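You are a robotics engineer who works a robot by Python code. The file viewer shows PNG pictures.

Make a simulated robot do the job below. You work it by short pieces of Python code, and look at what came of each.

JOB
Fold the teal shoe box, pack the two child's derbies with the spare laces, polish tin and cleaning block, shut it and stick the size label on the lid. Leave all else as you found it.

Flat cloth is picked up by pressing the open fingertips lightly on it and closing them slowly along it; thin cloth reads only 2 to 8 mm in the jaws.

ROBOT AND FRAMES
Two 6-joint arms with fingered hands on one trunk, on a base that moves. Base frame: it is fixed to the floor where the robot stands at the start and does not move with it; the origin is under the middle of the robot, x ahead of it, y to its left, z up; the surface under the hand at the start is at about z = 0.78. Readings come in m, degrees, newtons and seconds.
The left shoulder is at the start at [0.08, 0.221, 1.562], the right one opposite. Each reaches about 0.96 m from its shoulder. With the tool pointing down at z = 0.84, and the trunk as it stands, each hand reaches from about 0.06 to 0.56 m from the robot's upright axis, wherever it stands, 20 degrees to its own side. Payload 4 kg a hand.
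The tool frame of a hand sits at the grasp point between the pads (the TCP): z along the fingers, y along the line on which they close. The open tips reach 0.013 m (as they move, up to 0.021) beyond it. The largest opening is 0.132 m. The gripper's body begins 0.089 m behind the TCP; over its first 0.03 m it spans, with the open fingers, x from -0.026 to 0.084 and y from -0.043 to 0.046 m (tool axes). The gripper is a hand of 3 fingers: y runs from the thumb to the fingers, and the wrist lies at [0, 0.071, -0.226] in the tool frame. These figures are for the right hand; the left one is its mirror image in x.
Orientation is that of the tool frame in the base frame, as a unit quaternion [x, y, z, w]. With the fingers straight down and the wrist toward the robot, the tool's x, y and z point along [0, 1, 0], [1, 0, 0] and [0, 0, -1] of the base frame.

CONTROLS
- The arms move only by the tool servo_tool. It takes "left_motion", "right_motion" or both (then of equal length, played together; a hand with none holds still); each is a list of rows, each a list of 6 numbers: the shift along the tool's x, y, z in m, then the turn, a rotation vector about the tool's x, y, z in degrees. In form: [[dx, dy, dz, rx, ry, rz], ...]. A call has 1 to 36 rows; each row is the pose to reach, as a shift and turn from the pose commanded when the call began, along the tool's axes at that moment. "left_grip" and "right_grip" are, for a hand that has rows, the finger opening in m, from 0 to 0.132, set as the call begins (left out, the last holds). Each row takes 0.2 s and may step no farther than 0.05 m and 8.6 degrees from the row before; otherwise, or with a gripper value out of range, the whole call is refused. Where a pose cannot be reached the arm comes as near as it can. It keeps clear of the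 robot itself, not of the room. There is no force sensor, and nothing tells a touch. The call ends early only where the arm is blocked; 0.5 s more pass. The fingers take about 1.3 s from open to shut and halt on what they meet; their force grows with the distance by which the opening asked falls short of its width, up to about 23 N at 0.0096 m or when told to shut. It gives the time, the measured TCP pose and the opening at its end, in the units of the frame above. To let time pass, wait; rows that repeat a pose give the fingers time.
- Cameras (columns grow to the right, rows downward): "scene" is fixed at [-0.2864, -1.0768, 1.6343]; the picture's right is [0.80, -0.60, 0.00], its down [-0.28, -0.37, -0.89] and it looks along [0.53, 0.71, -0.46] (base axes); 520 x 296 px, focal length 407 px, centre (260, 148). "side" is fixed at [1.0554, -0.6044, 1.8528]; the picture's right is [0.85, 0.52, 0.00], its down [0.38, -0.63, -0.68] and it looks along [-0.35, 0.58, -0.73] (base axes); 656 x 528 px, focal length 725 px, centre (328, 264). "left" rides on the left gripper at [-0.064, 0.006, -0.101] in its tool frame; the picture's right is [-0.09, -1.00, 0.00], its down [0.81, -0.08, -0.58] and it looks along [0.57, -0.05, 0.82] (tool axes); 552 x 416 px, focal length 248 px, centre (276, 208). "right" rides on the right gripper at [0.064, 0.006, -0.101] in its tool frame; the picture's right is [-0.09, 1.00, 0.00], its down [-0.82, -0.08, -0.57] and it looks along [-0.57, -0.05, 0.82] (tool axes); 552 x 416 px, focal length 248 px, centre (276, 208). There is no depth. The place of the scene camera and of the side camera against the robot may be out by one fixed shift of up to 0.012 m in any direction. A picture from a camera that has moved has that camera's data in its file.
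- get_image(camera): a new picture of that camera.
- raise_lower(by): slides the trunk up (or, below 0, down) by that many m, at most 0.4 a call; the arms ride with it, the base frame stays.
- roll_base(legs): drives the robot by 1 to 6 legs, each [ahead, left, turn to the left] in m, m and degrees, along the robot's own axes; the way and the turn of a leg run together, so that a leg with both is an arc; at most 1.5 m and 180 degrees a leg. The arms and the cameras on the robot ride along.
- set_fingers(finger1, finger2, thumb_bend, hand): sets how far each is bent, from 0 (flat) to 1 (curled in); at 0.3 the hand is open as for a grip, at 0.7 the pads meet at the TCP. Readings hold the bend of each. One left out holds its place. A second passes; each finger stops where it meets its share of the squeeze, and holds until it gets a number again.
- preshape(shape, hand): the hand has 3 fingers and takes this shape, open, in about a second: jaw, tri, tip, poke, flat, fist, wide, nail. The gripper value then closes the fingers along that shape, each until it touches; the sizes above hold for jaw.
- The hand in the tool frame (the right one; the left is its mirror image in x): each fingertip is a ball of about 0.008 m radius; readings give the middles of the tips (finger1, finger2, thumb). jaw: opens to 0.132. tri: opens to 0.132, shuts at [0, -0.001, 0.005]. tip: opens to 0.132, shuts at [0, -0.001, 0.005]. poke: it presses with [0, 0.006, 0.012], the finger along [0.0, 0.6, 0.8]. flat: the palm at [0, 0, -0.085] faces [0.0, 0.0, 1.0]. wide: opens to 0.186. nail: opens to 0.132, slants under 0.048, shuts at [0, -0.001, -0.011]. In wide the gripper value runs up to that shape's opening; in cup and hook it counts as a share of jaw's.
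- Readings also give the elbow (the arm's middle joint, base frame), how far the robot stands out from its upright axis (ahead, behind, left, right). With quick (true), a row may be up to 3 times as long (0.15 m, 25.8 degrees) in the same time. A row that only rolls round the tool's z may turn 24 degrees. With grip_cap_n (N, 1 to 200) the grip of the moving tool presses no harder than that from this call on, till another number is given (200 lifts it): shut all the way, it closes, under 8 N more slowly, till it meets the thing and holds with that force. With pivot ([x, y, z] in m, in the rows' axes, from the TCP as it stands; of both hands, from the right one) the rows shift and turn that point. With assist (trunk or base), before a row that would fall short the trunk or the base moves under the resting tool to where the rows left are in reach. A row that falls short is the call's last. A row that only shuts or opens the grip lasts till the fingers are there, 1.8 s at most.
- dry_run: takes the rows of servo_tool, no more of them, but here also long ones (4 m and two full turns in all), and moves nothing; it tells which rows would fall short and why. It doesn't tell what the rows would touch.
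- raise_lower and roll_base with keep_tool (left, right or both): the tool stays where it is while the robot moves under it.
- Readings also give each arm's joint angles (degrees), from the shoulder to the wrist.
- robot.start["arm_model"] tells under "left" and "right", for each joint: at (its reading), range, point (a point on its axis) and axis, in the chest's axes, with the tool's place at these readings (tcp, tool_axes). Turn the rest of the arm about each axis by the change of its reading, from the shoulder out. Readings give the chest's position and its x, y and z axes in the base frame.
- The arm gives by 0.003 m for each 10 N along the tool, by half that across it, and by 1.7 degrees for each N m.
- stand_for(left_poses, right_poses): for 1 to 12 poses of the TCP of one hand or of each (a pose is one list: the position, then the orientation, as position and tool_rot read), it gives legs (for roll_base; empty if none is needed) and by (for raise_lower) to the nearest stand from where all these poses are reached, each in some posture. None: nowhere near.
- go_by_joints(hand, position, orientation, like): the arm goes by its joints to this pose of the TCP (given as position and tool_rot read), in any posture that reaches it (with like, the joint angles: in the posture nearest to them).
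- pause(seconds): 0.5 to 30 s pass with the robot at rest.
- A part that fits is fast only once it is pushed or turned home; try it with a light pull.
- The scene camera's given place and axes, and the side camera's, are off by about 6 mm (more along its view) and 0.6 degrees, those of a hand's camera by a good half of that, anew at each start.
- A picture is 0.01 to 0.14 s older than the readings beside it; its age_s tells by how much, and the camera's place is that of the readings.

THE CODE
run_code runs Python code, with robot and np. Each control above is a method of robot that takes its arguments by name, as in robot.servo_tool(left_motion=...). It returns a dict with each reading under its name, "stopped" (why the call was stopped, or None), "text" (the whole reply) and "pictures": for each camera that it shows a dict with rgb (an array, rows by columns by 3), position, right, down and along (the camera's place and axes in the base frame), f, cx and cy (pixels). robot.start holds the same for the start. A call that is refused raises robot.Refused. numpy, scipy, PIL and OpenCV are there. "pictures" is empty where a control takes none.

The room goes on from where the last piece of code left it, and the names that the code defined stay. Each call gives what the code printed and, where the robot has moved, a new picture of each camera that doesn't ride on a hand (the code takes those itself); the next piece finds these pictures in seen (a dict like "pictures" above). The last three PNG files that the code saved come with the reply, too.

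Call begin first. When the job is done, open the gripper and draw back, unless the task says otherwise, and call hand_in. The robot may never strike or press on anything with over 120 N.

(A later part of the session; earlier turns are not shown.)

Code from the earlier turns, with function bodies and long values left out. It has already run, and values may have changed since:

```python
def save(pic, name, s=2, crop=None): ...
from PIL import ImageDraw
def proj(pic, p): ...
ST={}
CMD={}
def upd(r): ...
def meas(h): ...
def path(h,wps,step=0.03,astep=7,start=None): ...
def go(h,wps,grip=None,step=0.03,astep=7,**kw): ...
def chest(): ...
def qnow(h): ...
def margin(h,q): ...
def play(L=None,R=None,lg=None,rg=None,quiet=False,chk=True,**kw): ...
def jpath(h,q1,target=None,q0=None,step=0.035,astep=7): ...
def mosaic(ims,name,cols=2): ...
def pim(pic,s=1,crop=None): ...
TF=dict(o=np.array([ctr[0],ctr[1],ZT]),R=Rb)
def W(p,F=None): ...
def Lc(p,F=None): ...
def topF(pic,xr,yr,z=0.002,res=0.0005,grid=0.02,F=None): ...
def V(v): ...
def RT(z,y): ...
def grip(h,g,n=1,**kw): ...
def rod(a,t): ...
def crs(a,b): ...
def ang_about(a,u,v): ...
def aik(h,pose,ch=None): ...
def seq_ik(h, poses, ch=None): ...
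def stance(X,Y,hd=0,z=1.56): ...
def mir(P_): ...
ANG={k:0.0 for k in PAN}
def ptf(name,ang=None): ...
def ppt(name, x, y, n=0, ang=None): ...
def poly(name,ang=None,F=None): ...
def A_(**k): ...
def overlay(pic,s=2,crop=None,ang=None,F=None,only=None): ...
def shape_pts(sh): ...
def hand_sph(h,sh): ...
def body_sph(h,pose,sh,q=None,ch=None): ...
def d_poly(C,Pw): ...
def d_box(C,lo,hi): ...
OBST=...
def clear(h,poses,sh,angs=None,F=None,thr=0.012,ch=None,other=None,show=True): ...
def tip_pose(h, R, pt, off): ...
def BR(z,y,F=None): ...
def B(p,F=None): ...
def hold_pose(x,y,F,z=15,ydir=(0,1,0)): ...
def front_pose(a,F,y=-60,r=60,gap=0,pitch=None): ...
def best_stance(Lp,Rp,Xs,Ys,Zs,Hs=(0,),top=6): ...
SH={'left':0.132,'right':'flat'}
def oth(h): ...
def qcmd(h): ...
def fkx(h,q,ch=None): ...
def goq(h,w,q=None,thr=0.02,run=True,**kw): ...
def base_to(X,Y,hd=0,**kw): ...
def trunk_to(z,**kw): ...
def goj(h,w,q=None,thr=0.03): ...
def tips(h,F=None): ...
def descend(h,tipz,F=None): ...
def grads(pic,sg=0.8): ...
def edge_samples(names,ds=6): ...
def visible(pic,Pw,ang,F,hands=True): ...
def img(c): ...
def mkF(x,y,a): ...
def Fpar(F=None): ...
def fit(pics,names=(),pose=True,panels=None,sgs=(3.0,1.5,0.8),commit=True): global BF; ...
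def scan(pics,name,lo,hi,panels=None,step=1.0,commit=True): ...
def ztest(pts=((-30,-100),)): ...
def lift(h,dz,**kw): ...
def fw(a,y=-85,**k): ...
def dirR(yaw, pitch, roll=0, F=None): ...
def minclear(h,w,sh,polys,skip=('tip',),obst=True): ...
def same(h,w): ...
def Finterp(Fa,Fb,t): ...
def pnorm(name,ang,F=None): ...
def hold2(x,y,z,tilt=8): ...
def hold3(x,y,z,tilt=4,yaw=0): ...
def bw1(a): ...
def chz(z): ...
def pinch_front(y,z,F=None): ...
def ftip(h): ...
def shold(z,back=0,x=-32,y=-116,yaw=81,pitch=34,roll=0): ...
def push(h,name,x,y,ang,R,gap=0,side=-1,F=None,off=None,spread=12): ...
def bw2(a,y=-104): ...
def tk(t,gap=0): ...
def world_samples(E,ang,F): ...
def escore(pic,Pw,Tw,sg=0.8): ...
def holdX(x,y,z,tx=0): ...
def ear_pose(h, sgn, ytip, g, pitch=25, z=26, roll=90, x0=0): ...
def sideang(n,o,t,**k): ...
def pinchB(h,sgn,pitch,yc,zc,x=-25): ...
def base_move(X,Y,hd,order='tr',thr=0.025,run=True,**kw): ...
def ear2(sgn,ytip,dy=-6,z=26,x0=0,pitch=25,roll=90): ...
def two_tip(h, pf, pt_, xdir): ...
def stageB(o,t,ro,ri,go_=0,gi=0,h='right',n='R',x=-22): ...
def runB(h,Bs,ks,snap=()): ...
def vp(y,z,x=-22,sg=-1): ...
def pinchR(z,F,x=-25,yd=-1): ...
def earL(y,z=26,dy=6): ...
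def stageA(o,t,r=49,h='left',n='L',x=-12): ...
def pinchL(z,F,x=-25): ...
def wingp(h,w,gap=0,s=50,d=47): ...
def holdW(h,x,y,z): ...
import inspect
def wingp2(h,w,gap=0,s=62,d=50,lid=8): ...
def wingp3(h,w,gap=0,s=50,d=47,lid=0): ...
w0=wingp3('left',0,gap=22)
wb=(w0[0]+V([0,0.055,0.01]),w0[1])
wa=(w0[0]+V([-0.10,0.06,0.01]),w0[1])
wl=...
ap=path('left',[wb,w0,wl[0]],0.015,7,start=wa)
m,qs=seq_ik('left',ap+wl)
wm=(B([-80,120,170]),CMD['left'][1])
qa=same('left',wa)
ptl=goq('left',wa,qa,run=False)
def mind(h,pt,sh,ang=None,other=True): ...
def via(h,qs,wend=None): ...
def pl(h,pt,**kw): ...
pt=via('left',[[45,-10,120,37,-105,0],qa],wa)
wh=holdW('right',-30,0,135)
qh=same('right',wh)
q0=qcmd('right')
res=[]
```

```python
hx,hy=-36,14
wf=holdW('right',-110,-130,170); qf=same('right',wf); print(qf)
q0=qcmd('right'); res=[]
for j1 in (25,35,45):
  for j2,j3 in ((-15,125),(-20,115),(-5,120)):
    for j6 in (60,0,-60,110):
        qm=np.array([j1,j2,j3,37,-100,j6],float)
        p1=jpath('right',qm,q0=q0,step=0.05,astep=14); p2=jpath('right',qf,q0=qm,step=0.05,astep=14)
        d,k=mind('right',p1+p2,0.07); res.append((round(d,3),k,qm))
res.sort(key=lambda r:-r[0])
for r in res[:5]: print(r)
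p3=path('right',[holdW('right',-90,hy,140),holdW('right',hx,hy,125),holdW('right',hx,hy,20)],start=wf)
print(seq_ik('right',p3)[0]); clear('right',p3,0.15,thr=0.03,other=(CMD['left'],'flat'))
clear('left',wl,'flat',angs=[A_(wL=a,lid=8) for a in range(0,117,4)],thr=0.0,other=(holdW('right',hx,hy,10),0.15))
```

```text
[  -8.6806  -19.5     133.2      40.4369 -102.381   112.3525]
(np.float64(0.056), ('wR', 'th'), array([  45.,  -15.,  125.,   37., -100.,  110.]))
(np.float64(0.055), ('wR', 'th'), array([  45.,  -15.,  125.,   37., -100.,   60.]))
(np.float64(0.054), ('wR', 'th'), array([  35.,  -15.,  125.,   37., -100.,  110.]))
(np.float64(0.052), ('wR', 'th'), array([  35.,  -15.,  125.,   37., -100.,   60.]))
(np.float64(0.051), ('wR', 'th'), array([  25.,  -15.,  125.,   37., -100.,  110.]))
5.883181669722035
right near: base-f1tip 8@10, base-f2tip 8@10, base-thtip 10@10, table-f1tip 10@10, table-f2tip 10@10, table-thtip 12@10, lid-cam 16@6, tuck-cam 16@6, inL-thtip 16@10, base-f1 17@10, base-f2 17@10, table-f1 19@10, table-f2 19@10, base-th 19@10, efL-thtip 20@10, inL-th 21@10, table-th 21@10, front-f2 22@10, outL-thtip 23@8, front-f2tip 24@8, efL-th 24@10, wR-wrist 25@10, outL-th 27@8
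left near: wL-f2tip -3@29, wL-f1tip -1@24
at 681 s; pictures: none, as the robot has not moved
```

```python
pt=via('right',[[35,-15,125,37,-100,60],qf],wf); print(len(pt))
pl('right',pt[:15],chk=False,quiet=True); pl('right',pt[15:],chk=False)
upd(robot.preshape(shape='wide',hand='right')); grip('right',0.15); SH['right']=0.15
pl('right',path('right',[holdW('right',-90,hy,140),holdW('right',hx,hy,125),holdW('right',hx,hy,20)],0.02))
descend('right',2)
pl('left',path('left',[wb,w0],0.015))
print(tips('left').round(1))
p=img('side'); mosaic([overlay(p,3,(60,170,360,500)),pim(img('left'),1.5)],'a.png')
```

```text
35
right at [ 0.4714 -0.2872  0.9507] err mm [ 2.2  2.6 -1.3] deg [-0.2 -0.3 -0.2] w 0.0003 J [  -8.6  -19.6  133.3   40.1 -102.3  112.3]
right at [ 0.5026 -0.1292  0.7999] err mm [ 2.   1.8 -2.1] deg [-0.2 -0.1 -0.2] w 0.1533 J [-29.9  -3.4  93.6  35.5 -71.1 114.6]
right at [ 0.503  -0.1287  0.7894] err mm [2.4 2.3 3.5] deg [-0.1 -0.2 -0.2] w 0.1543 J [-29.9  -3.1  91.3  36.  -69.2 113.2]
[[-21.3 -66.6   7.6]
 [-45.2 -66.2   7.3]
 [-33.1  98.1   8.3]]
left at [0.6081 0.0772 0.8983] err mm [-0.2 -0.1  2. ] deg [ 0.1 -0.2 -0. ] w 0.0 J [  20.4   24.    55.6   34.4  -95.7 -115.6]
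[[111.8 164.7 135.3]
 [135.9 162.8 135.6]
 [124.8 177.9 136.4]]
at 701 s; pictures: scene, side, a.png
```

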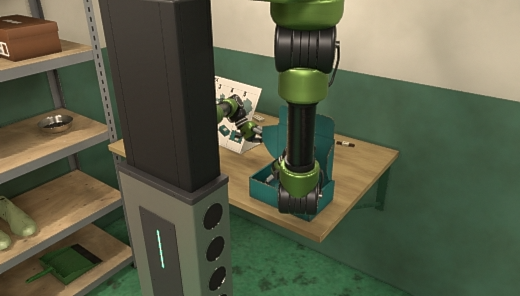

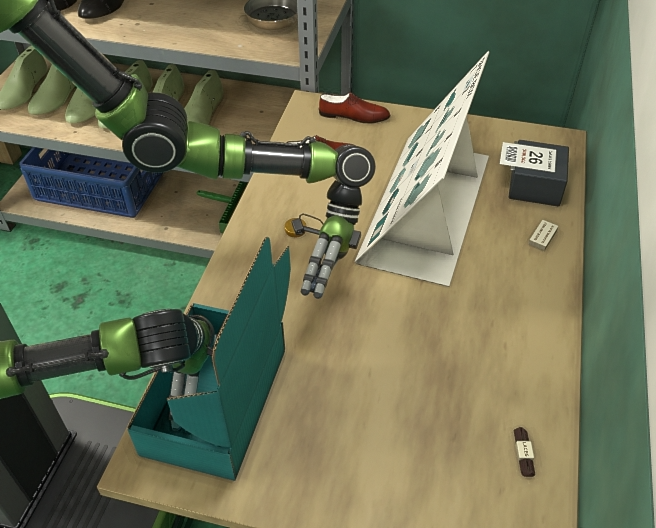

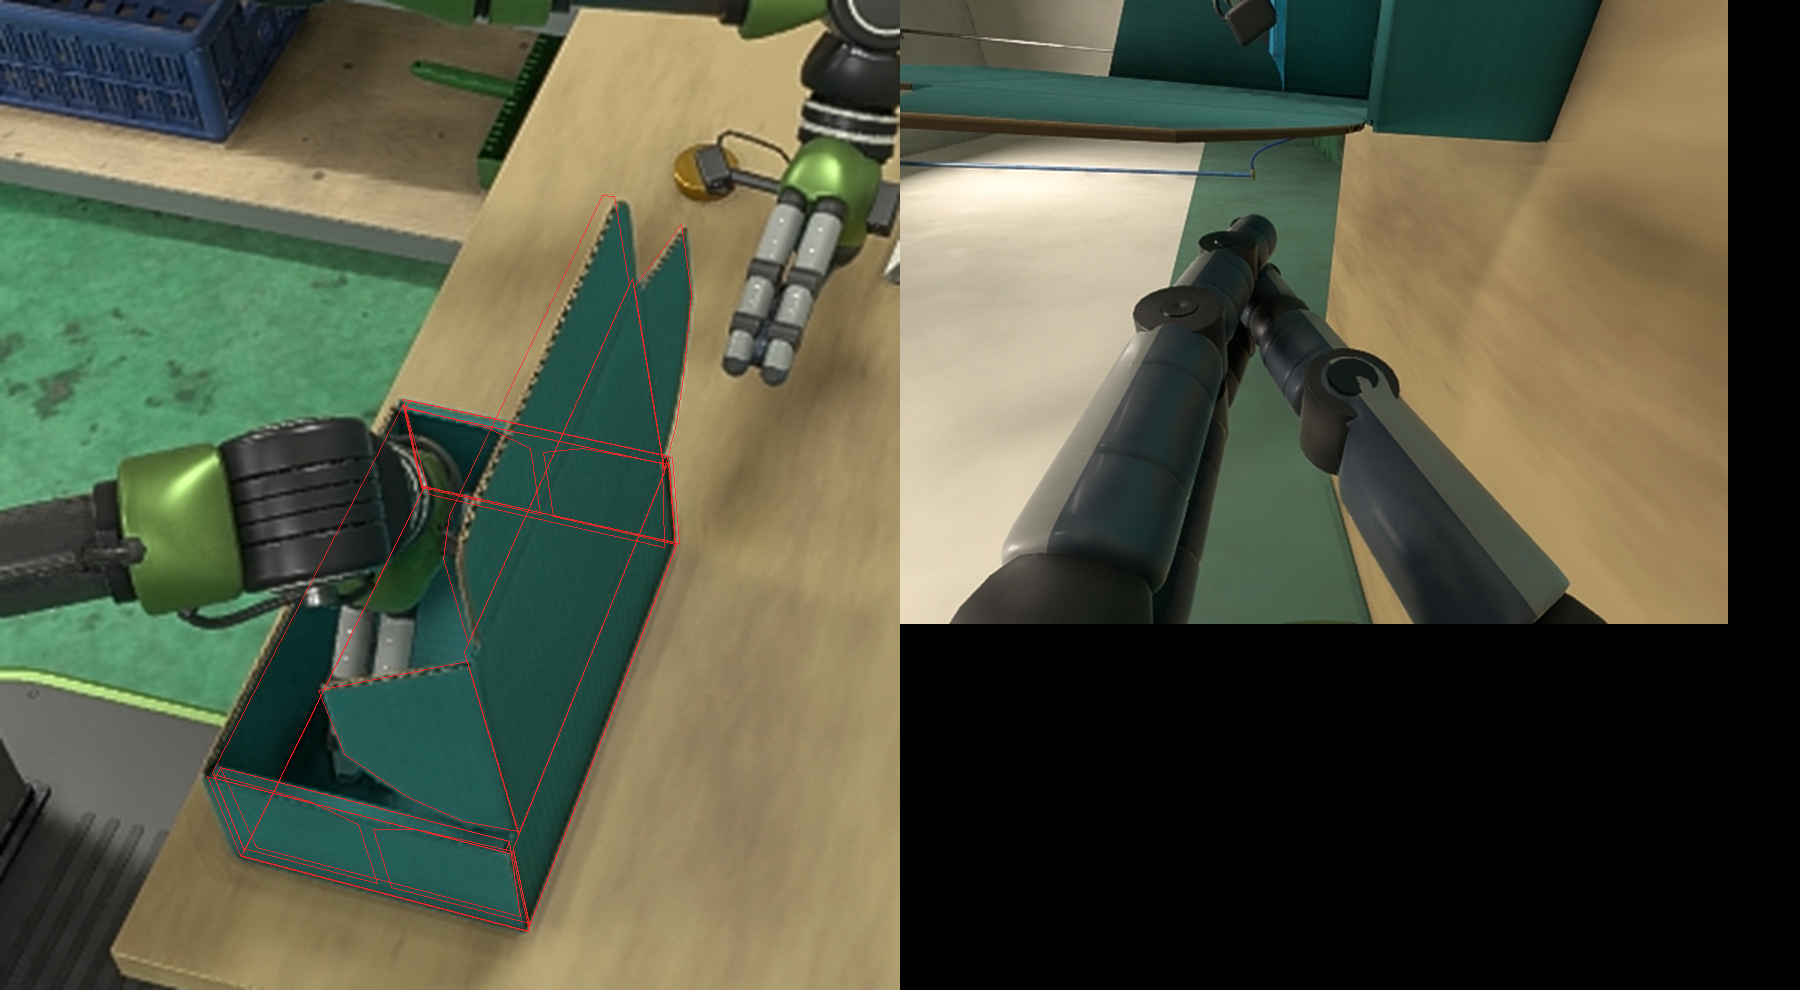

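```python
lift('right',-0.001)
pt=path('left',[wl[0]],0.008)+wl[1:21]
pl('left',pt)
print(tips('left').round(1)); print(tips('right').round(1))
ANG['wL']=80; ANG['lid']=8
p=img('side'); mosaic([overlay(p,3,(60,170,360,500)),pim(img('left'),1.5)],'a.png')
```

```text
right at [ 0.5025 -0.1296  0.7893] err mm [1.9 1.4 4.4] deg [-0.1 -0.4 -0.3] w 0.1498 J [-29.9  -3.1  91.4  35.9 -69.3 113.3]
left at [0.5178 0.0232 0.9023] err mm [-0.7 -0.7  1.1] deg [-0.2 -0.3 -0.3] w 0.0 J [  23.4    1.7   86.5   36.5 -100.4 -106.7]
[[ 12.8 136.4 139.5]
 [ 36.8 137.6 139.7]
 [ 24.  151.2 140.4]]
[[-22.5 -67.4   5.8]
 [-46.4 -66.6   7.6]
 [-33.5  97.3   7.9]]
at 706 s; pictures: scene, side, a.png
```

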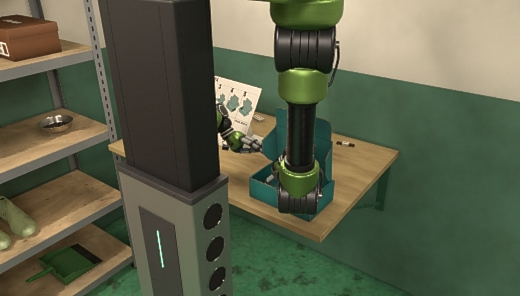

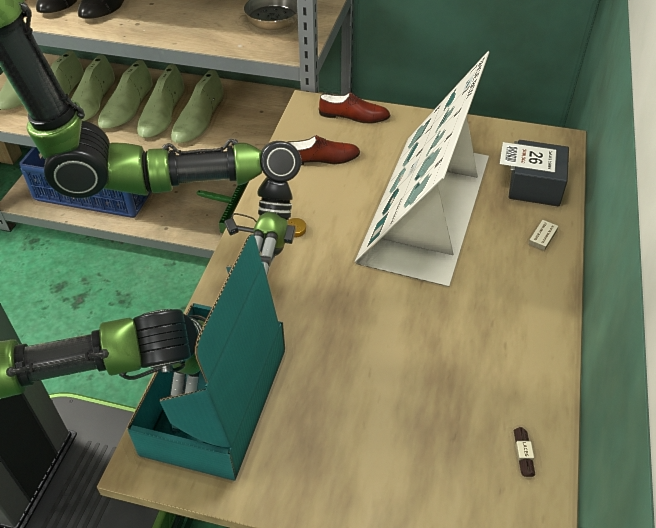

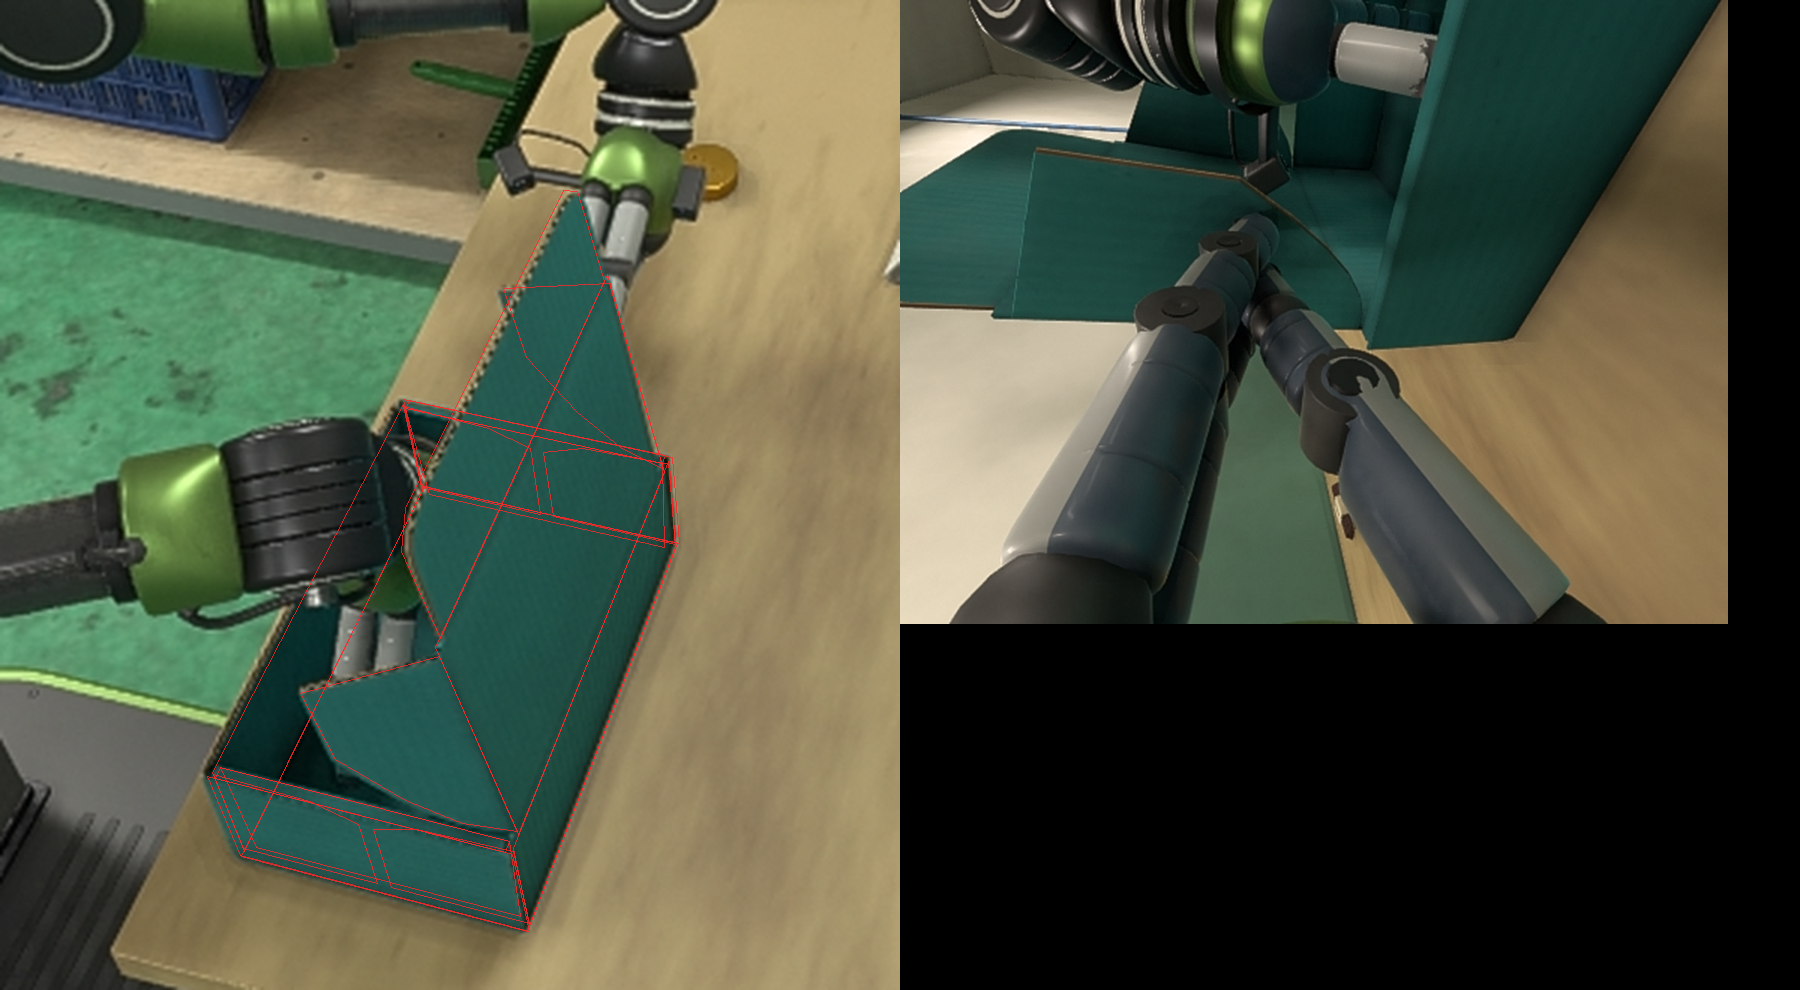

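```python
pl('left',wl[21:])
print(tips('left').round(1))
pt=[wingp3('left',a,s=62,d=50,lid=4) for a in range(112,59,-6)]
pl('left',pt)
go('left',[(CMD['left'][0]+V([-0.02,0.03,0.0]),None)],step=0.015)
ANG['wL']=78; ANG['lid']=3
p=img('side'); pL=img('left'); mosaic([overlay(p,3,(60,170,360,500)),overlay(pL,1.6)],'a.png')
```

```text
left at [ 0.5248 -0.0059  0.905 ] err mm [-1.5  0.8  0.3] deg [-0.2  0.1  0.4] w 0.0 J [ 19.7  -3.1  92.4  37.5 -96.1 -98.7]
[[ 13.7 105.5 142.2]
 [ 37.5 109.  142.3]
 [ 23.4 121.3 143.1]]
left at [0.5268 0.0409 0.9074] err mm [-0.5 -0.8  1.9] deg [-0.1  0.  -0.2] w 0.0 J [  24.     5.5   82.8   35.8 -102.  -108.7]
left at [0.5    0.0637 0.9067] err mm [ 0.6 -0.8  1.2] deg [-0.2 -0.  -0.1] w 0.0 J [  29.     4.6   83.8   34.7 -105.  -112.8]
at 712 s; pictures: scene, side, a.png
```

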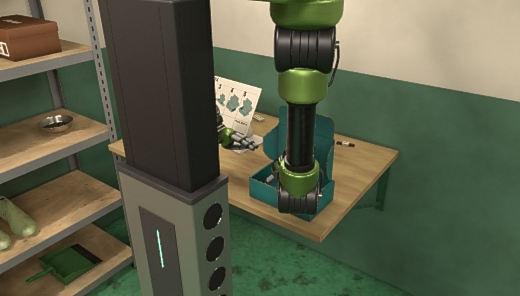

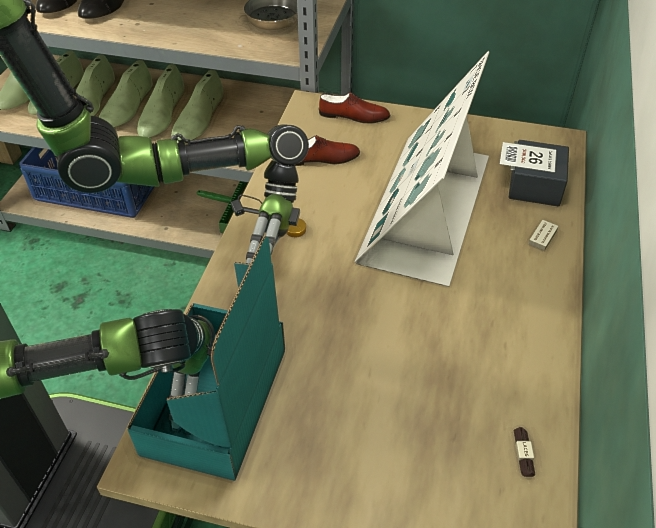

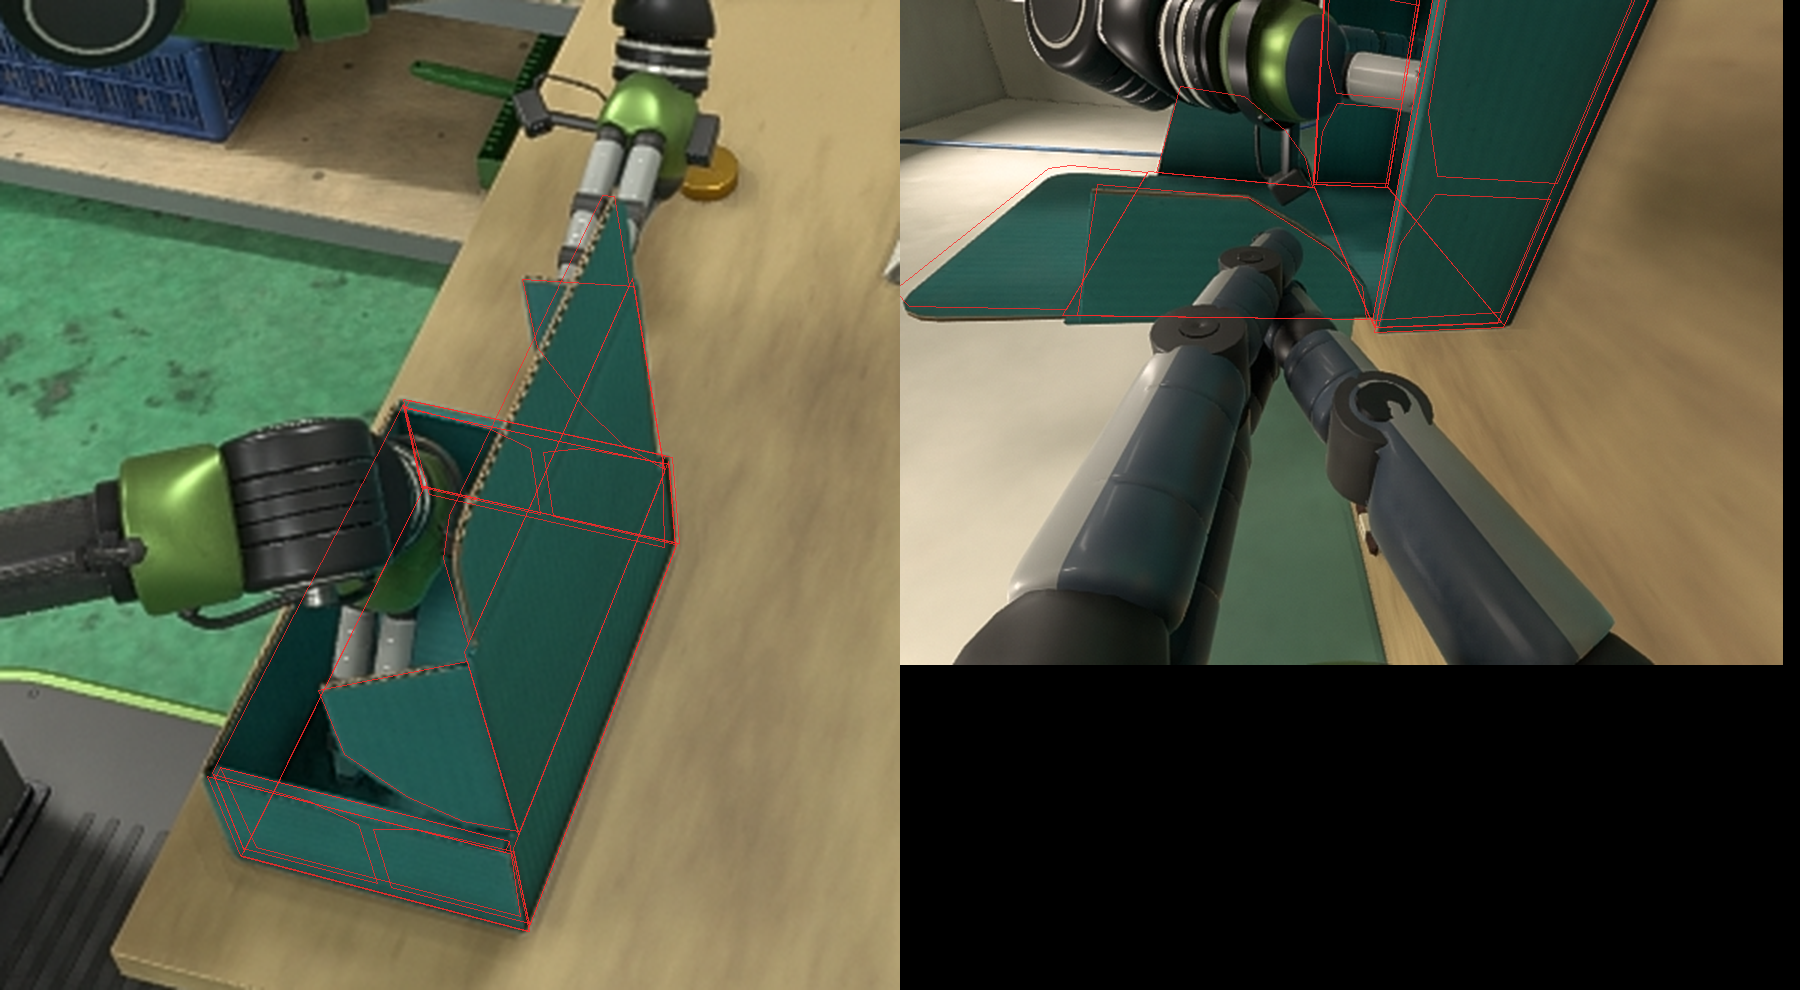

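```python
ANG['tuck']=-3
pl('right',path('right',[holdW('right',hx,hy,30),holdW('right',hx-4,hy,125),holdW('right',-90,hy,145),holdW('right',-110,-130,170)],0.02))
upd(robot.preshape(shape='jaw',hand='right')); grip('right',0.07); SH['right']=0.07
# left: back via the same waypoint to a thumb-forward top-down pose
def tdown(h,p,yaw=0,F=None):
    # top-down, thumb towards heading yaw (table frame, deg)
    c,s=np.cos(np.radians(yaw)),np.sin(np.radians(yaw))
    return (W(np.array(p)/1000),RT([0,0,-1],[-c,-s,0]))
wt=tdown('left',[-40,250,200]); print([a.round() for a in aik('left',wt)], qnow('left'))
qt=same('left',wt)
pt=via('left',[[45,-10,120,37,-105,0],qt],wt); print(mind('left',pt,'flat'),len(pt))
```

```text
right at [ 0.4707 -0.2873  0.951 ] err mm [ 1.5  2.5 -1. ] deg [-0.1 -0.1 -0.3] w 0.1478 J [  -8.4  -19.5  133.2   40.4 -102.2  112.1]
[array([  25.,  -11.,  131., -164.,   84.,  -21.]), array([ 25., -11., 131.,  16., -84., 159.])] [  29.     4.6   83.8   34.7 -105.1 -112.9]
(np.float64(0.04547068454069461), ('wL', 'f1tip')) 41
at 719 s; pictures: scene, side
```

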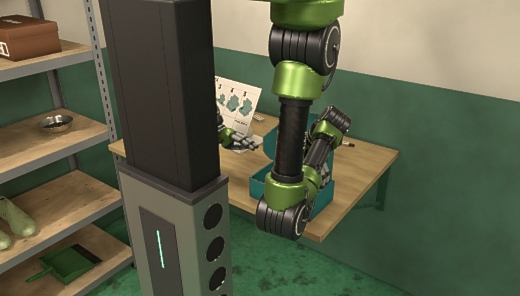

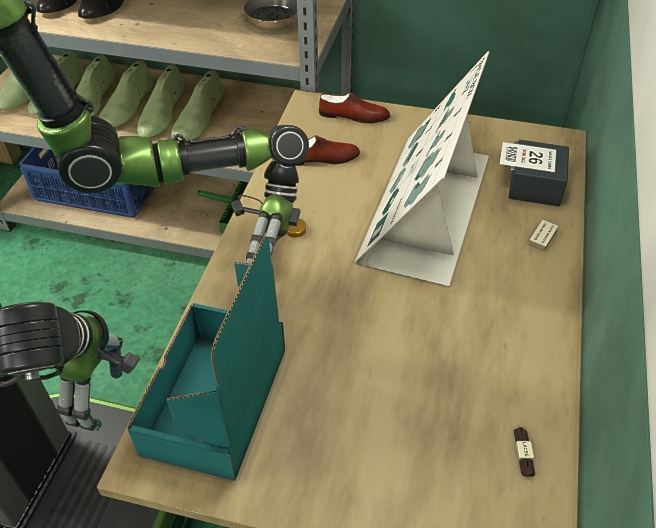

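```python
wt=tdown('left',[-40,250,200],-90); qt=same('left',wt); print(qt)
pt=via('left',[[45,-10,120,37,-105,0],qt],wt); print(mind('left',pt,'flat'),len(pt))
pl('left',pt[:15],chk=False,quiet=True); pl('left',pt[15:],chk=False)
upd(robot.preshape(shape='jaw',hand='left')); grip('left',0.10); SH['left']=0.10
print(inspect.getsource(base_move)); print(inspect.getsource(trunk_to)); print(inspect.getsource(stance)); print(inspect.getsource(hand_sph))
print({k:ST[k] for k in ST if 'stand' in k or 'trunk' in k or 'robot' in k})
```

```text
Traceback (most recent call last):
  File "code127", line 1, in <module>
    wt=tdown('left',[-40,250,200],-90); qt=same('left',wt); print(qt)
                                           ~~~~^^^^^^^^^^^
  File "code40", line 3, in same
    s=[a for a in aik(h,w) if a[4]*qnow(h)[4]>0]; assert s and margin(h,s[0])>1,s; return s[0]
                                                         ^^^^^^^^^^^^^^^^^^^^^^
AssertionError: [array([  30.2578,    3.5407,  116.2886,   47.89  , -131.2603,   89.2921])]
at 719 s; pictures: none, as the robot has not moved
```

```python
print({k:ST[k] for k in ST if 'stand' in k or 'trunk' in k or 'robot' in k})
for yaw in (-90,90,0):
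    Lp=[tdown('left',[0,y,z],yaw) for y in (610,780) for z in (30,160)]
    print(yaw); o=best_stance(Lp,None,(-0.6,-0.52,-0.445),(0.2,0.3,0.4,0.5,0.6),(1.44,1.52,1.6,1.68),top=4)
```

```text
{'trunk travel left (down, up)': [-0.693, 0.147], 'robot x, y, heading': [0.1353, -0.271, 17.1], 'stands out': [0.492, 0.29, 0.484, 0.302]}
-90
[24.4   24.4   99.    -0.445  0.6    1.6    0.   ]
[16.3  16.3  99.   -0.52  0.6   1.52  0.  ]
[15.5   15.5   99.    -0.445  0.5    1.6    0.   ]
[14.1   14.1   99.    -0.445  0.6    1.52   0.   ]
90
[28.8   28.8   99.    -0.445  0.2    1.52   0.   ]
[27.8   27.8   99.    -0.445  0.3    1.6    0.   ]
[20.6  20.6  99.   -0.52  0.3   1.52  0.  ]
[19.8   19.8   99.    -0.445  0.4    1.6    0.   ]
0
[27.3   27.3   99.    -0.445  0.2    1.52   0.   ]
[21.6   21.6   99.    -0.445  0.2    1.44   0.   ]
[20.2  20.2  99.   -0.52  0.2   1.52  0.  ]
[17.8  17.8  99.   -0.52  0.2   1.44  0.  ]
at 719 s; pictures: none, as the robot has not moved
```

```python
OBST['rack']=([-1.3,0.89,-1],[0.0,1.4,1.5])
go('left',[(CMD['left'][0]+V([-0.04,0.02,0.0]),None)],step=0.02)
trunk_to(1.55)
wt=tdown('left',[-60,250,260],60); print([a.round() for a in aik('left',wt)], qnow('left'))
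for q in aik('left',wt):
    for qq in (q,q+[0,0,0,0,0,-360],q+[0,0,0,0,0,360]):
        if margin('left',qq)>3:
            pt=via('left',[qq],wt); print(qq.round(),mind('left',pt,'flat'),len(pt))
```

```text
left at [0.4549 0.0712 0.9063] err mm [-0.4 -0.7  0.8] deg [-0.2 -0.  -0.1] w 0.0 J [  34.5    1.    87.9   33.3 -108.4 -117.3]
trunk 1.5498 None
[array([ 12., -14., 126., 151.,  83.,  45.]), array([  12.,  -14.,  126.,  -29.,  -83., -135.])] [  34.6    1.1   87.7   33.2 -108.4 -117.5]
[ 12. -14. 126. 151.  83.  45.] (np.float64(0.07312652960972318), ('wL', 'f1tip')) 49
[  12.  -14.  126.  -29.  -83. -135.] (np.float64(0.06306774027701101), ('wL', 'f2tip')) 14
at 721 s; pictures: scene, side
```

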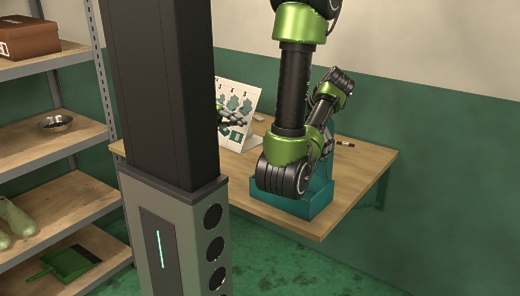

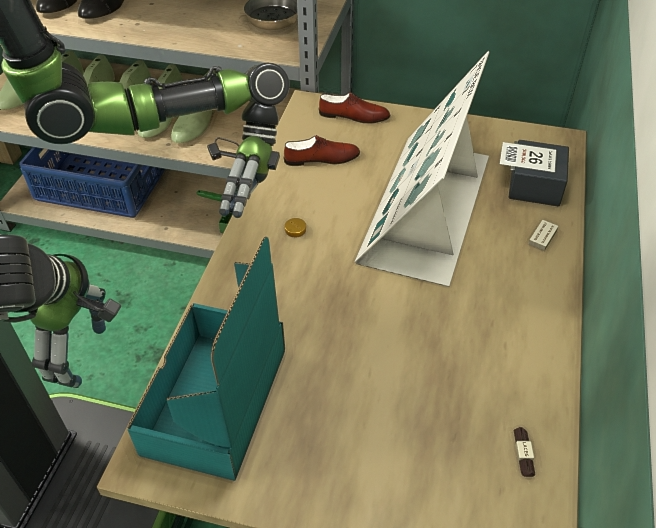

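```python
goq('left',wt,same('left',wt))
upd(robot.preshape(shape='jaw',hand='left')); grip('left',0.12); SH['left']=0.12
base_move(-0.46,0.25,0)
print(Lc(meas('left')[0]),Lc(meas('right')[0]),Lc(ST['left_elbow']) if 'left_elbow' in ST else list(ST))
pA=img('left'); save(pA,'a.png',2.5)
```

```text
left at [0.4047 0.1642 1.0423] err mm [ 0.8 -1.1  0.3] deg [ 0.2 -0.1 -0. ] w 0.0 J [  11.6  -14.9  126.6  -29.3  -83.5 -135.1]
base [-0.4562  0.2558  0.7667] [0.0156, 0.058, 16.8]
[-0.0733  0.5919  0.2611] [-0.1401  0.1403  0.2774] [-0.4357  0.4673  0.3976]
at 729 s; pictures: scene, side, a.png
```

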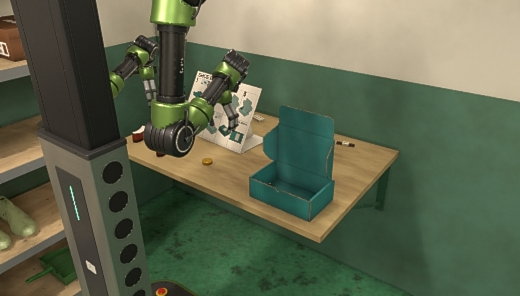

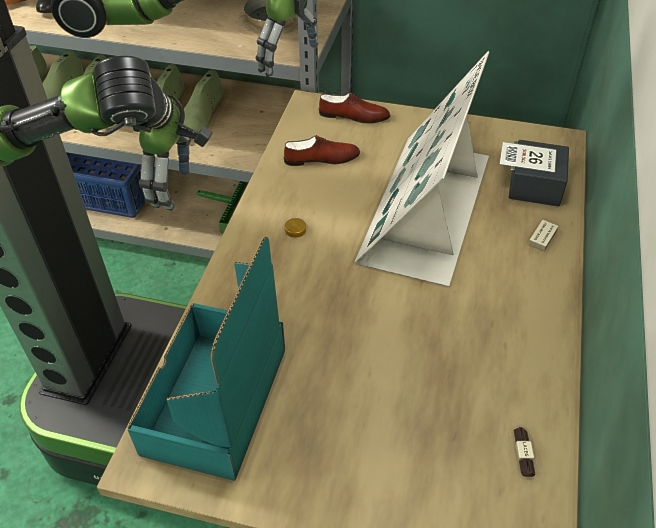

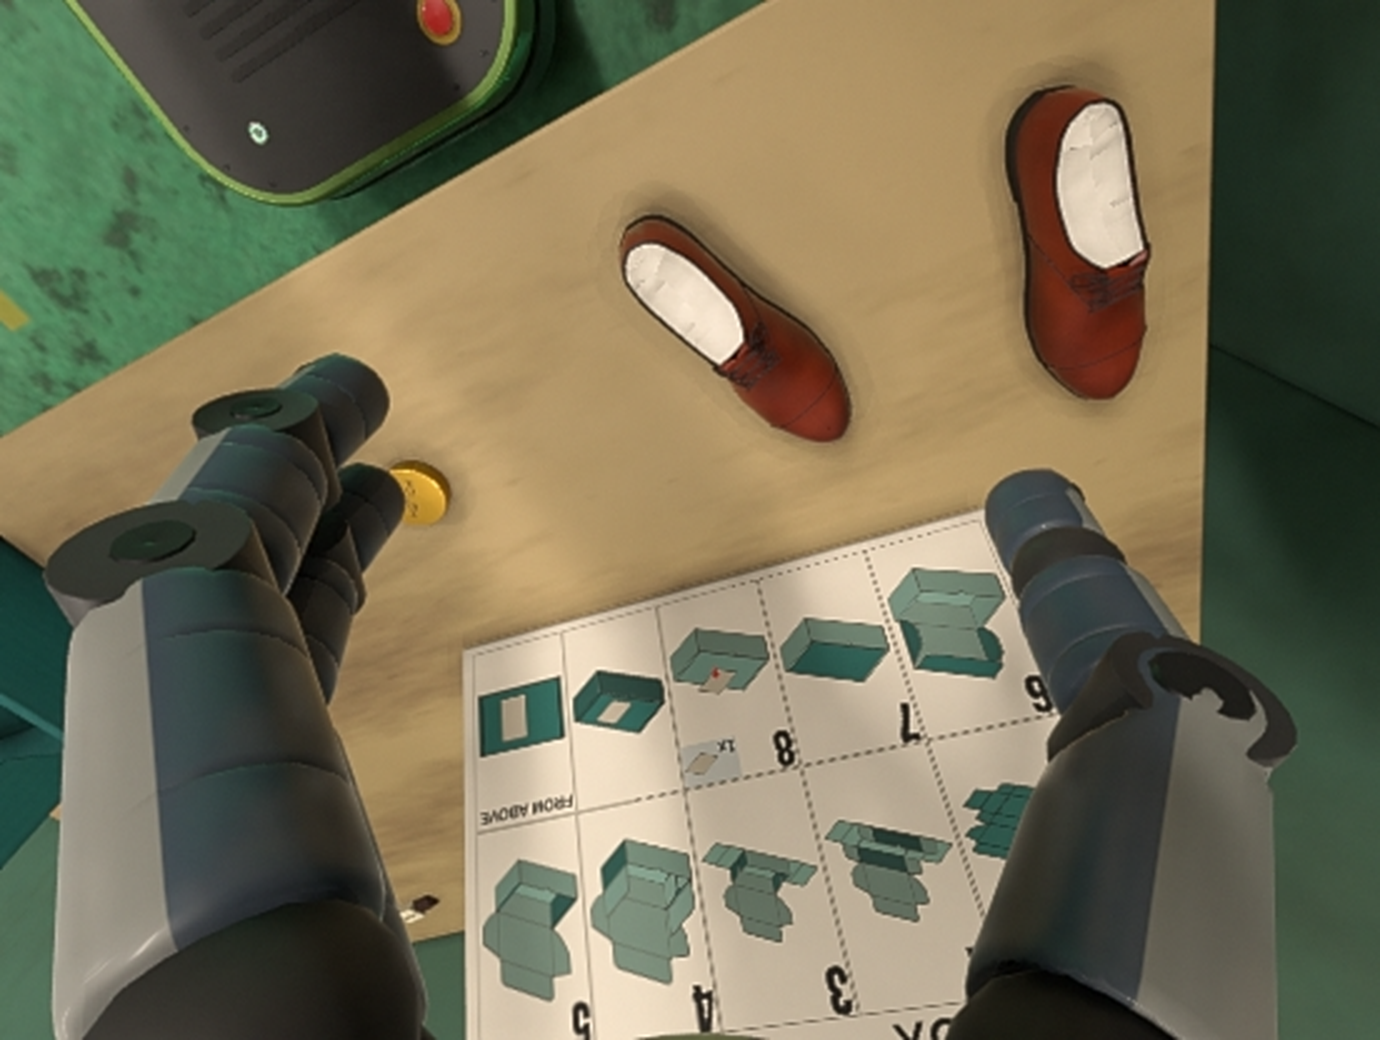

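```python
pS=img('side')
print(Lc(pA['position']))
im=topF(pA,(-0.15,0.15),(0.52,0.90),z=0.012,res=0.0004,F=TF)
mosaic([im,pim(pS,6,(265,80,415,180))],'a.png')
```

```text
[-0.132   0.6187  0.3639]
at 729 s; pictures: a.png
```

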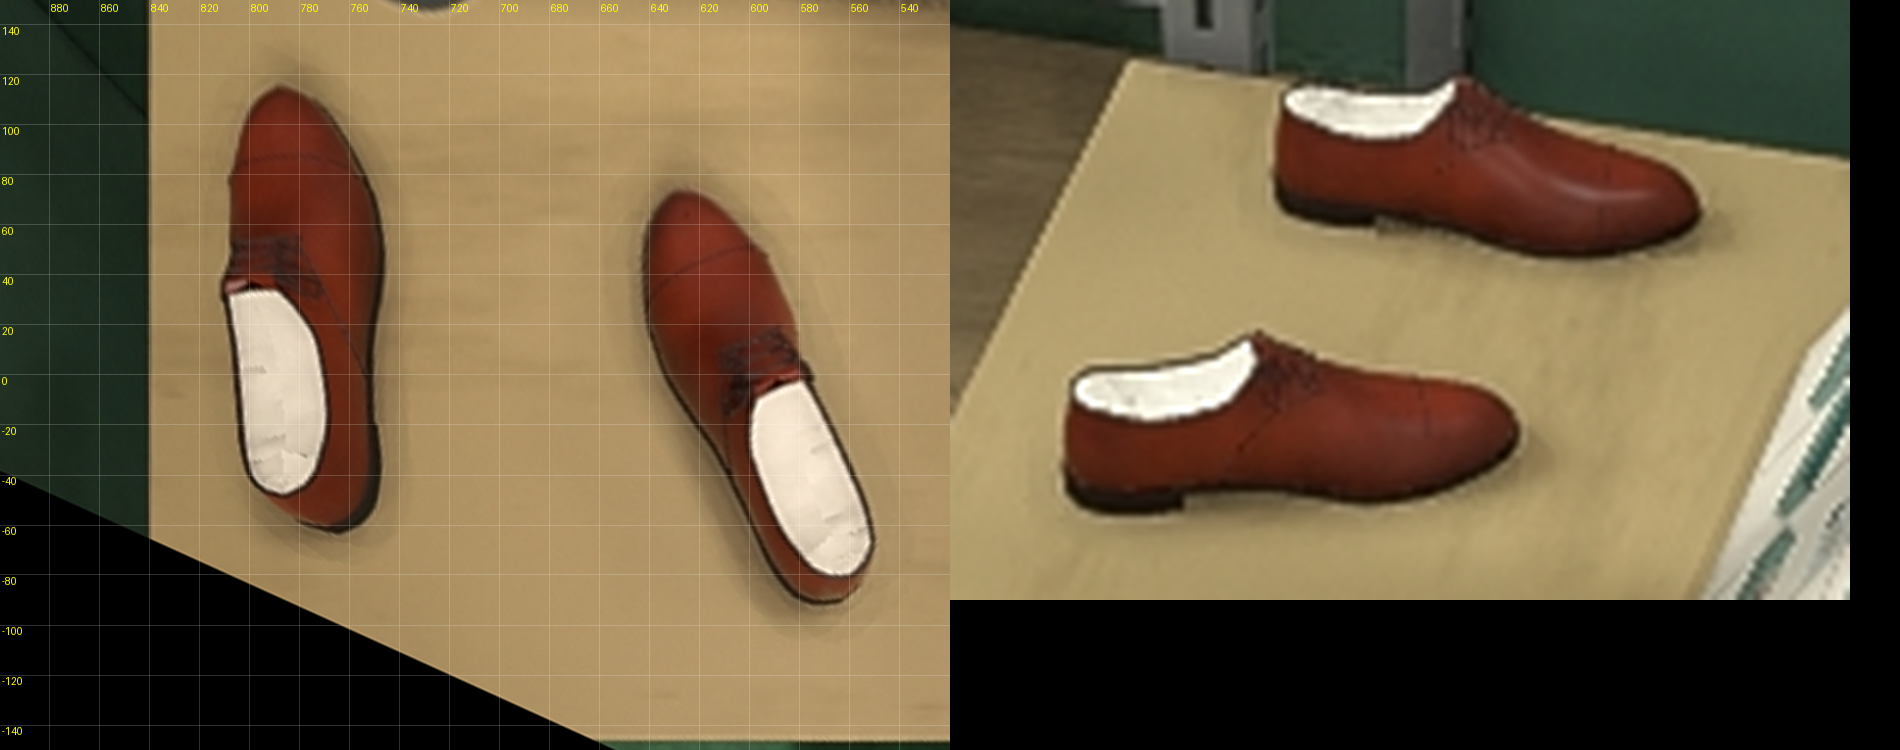

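```python
for g in (0.02,0.035,0.05,0.065,0.08): print(g,[np.round(a) .tolist() for a in shape_pts(g)])
def P7(w): return list(map(float,w[0]))+list(map(float,w[1].as_quat()))
for nm,p in (('block',[500,460,15]),('laces',[480,-40,10]),('label',[420,620,90])):
  for h in ('left','right'):
    for pit in (90,60):
        w=(W(np.array(p)/1000),dirR(20,pit,0,TF))
        r=robot.stand_for(**{h+'_poses':[P7(w)]})
        print(nm,h,pit,r['text'][:160].replace('\n',' '))
pC=img('scene'); 
cp=chest()[0]
im=pim(pS,2,(0,100,260,528)); d=ImageDraw.Draw(im)
b=Lc(cp)
for z in (-0.45,0.0):
  for r_ in (0.1,0.15):
    pts=[proj(pS,W([b[0]+a*r_,b[1]+c*r_,z])) for a,c in ((1,1),(1,-1),(-1,-1),(-1,1),(1,1))]
    d.line([((u-0)*2,(v-100)*2) for u,v in pts],fill=(255,0,0) if z==0 else (255,255,0))
im2=pim(pC,3,(0,0,300,296)); d=ImageDraw.Draw(im2)
for z in (-0.45,0.0):
  for r_ in (0.1,0.15):
    pts=[proj(pC,W([b[0]+a*r_,b[1]+c*r_,z])) for a,c in ((1,1),(1,-1),(-1,-1),(-1,1),(1,1))]
    d.line([(u*3,v*3) for u,v in pts],fill=(255,0,0) if z==0 else (255,255,0))
mosaic([im,im2],'a.png')
```

```text
0.02 [[[45.0, -39.0], [31.0, -7.0], [16.0, 4.0]], [[-44.0, -40.0], [-24.0, -13.0], [-16.0, 3.0]]]
0.035 [[[50.0, -41.0], [39.0, -8.0], [24.0, 5.0]], [[-49.0, -43.0], [-32.0, -14.0], [-24.0, 3.0]]]
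0.05 [[[55.0, -43.0], [47.0, -9.0], [32.0, 5.0]], [[-54.0, -45.0], [-40.0, -14.0], [-33.0, 4.0]]]
0.065 [[[58.0, -44.0], [53.0, -10.0], [40.0, 5.0]], [[-58.0, -47.0], [-47.0, -15.0], [-42.0, 4.0]]]
0.08 [[[59.0, -45.0], [57.0, -11.0], [48.0, 5.0]], [[-58.0, -47.0], [-51.0, -15.0], [-49.0, 4.0]]]
block left 90 legs: None by: None
block left 60 legs: [[0.3, 0.0, 0.0], [0.0, 0.0, -15.0]] by: -0.2
block right 90 legs: None by: None
block right 60 legs: [[0.3, 0.225, 0.0], [0.0, 0.0, 15.0]] by: -0.2
laces left 90 legs: [[0.675, -0.75, 0.0], [0.0, 0.0, -30.0]] by: -0.1
laces left 60 legs: [[0.3, -0.375, 0.0], [0.0, 0.0, -15.0]] by: -0.2
laces right 90 legs: [[0.675, -0.6, 0.0], [0.0, 0.0, 60.0]] by: -0.1
laces right 60 legs: [[0.3, 0.0, 0.0], [0.0, 0.0, 15.0]] by: -0.2
label left 90 legs: [[0.3, 0.15, 0.0], [0.0, 0.0, -15.0]] by: 0.0
label left 60 legs: [[0.3, 0.075, 0.0]] by: -0.1
label right 90 legs: None by: None
label right 60 legs: [[0.3, 0.225, 0.0]] by: -0.2
at 729 s; pictures: scene, side, a.png
```

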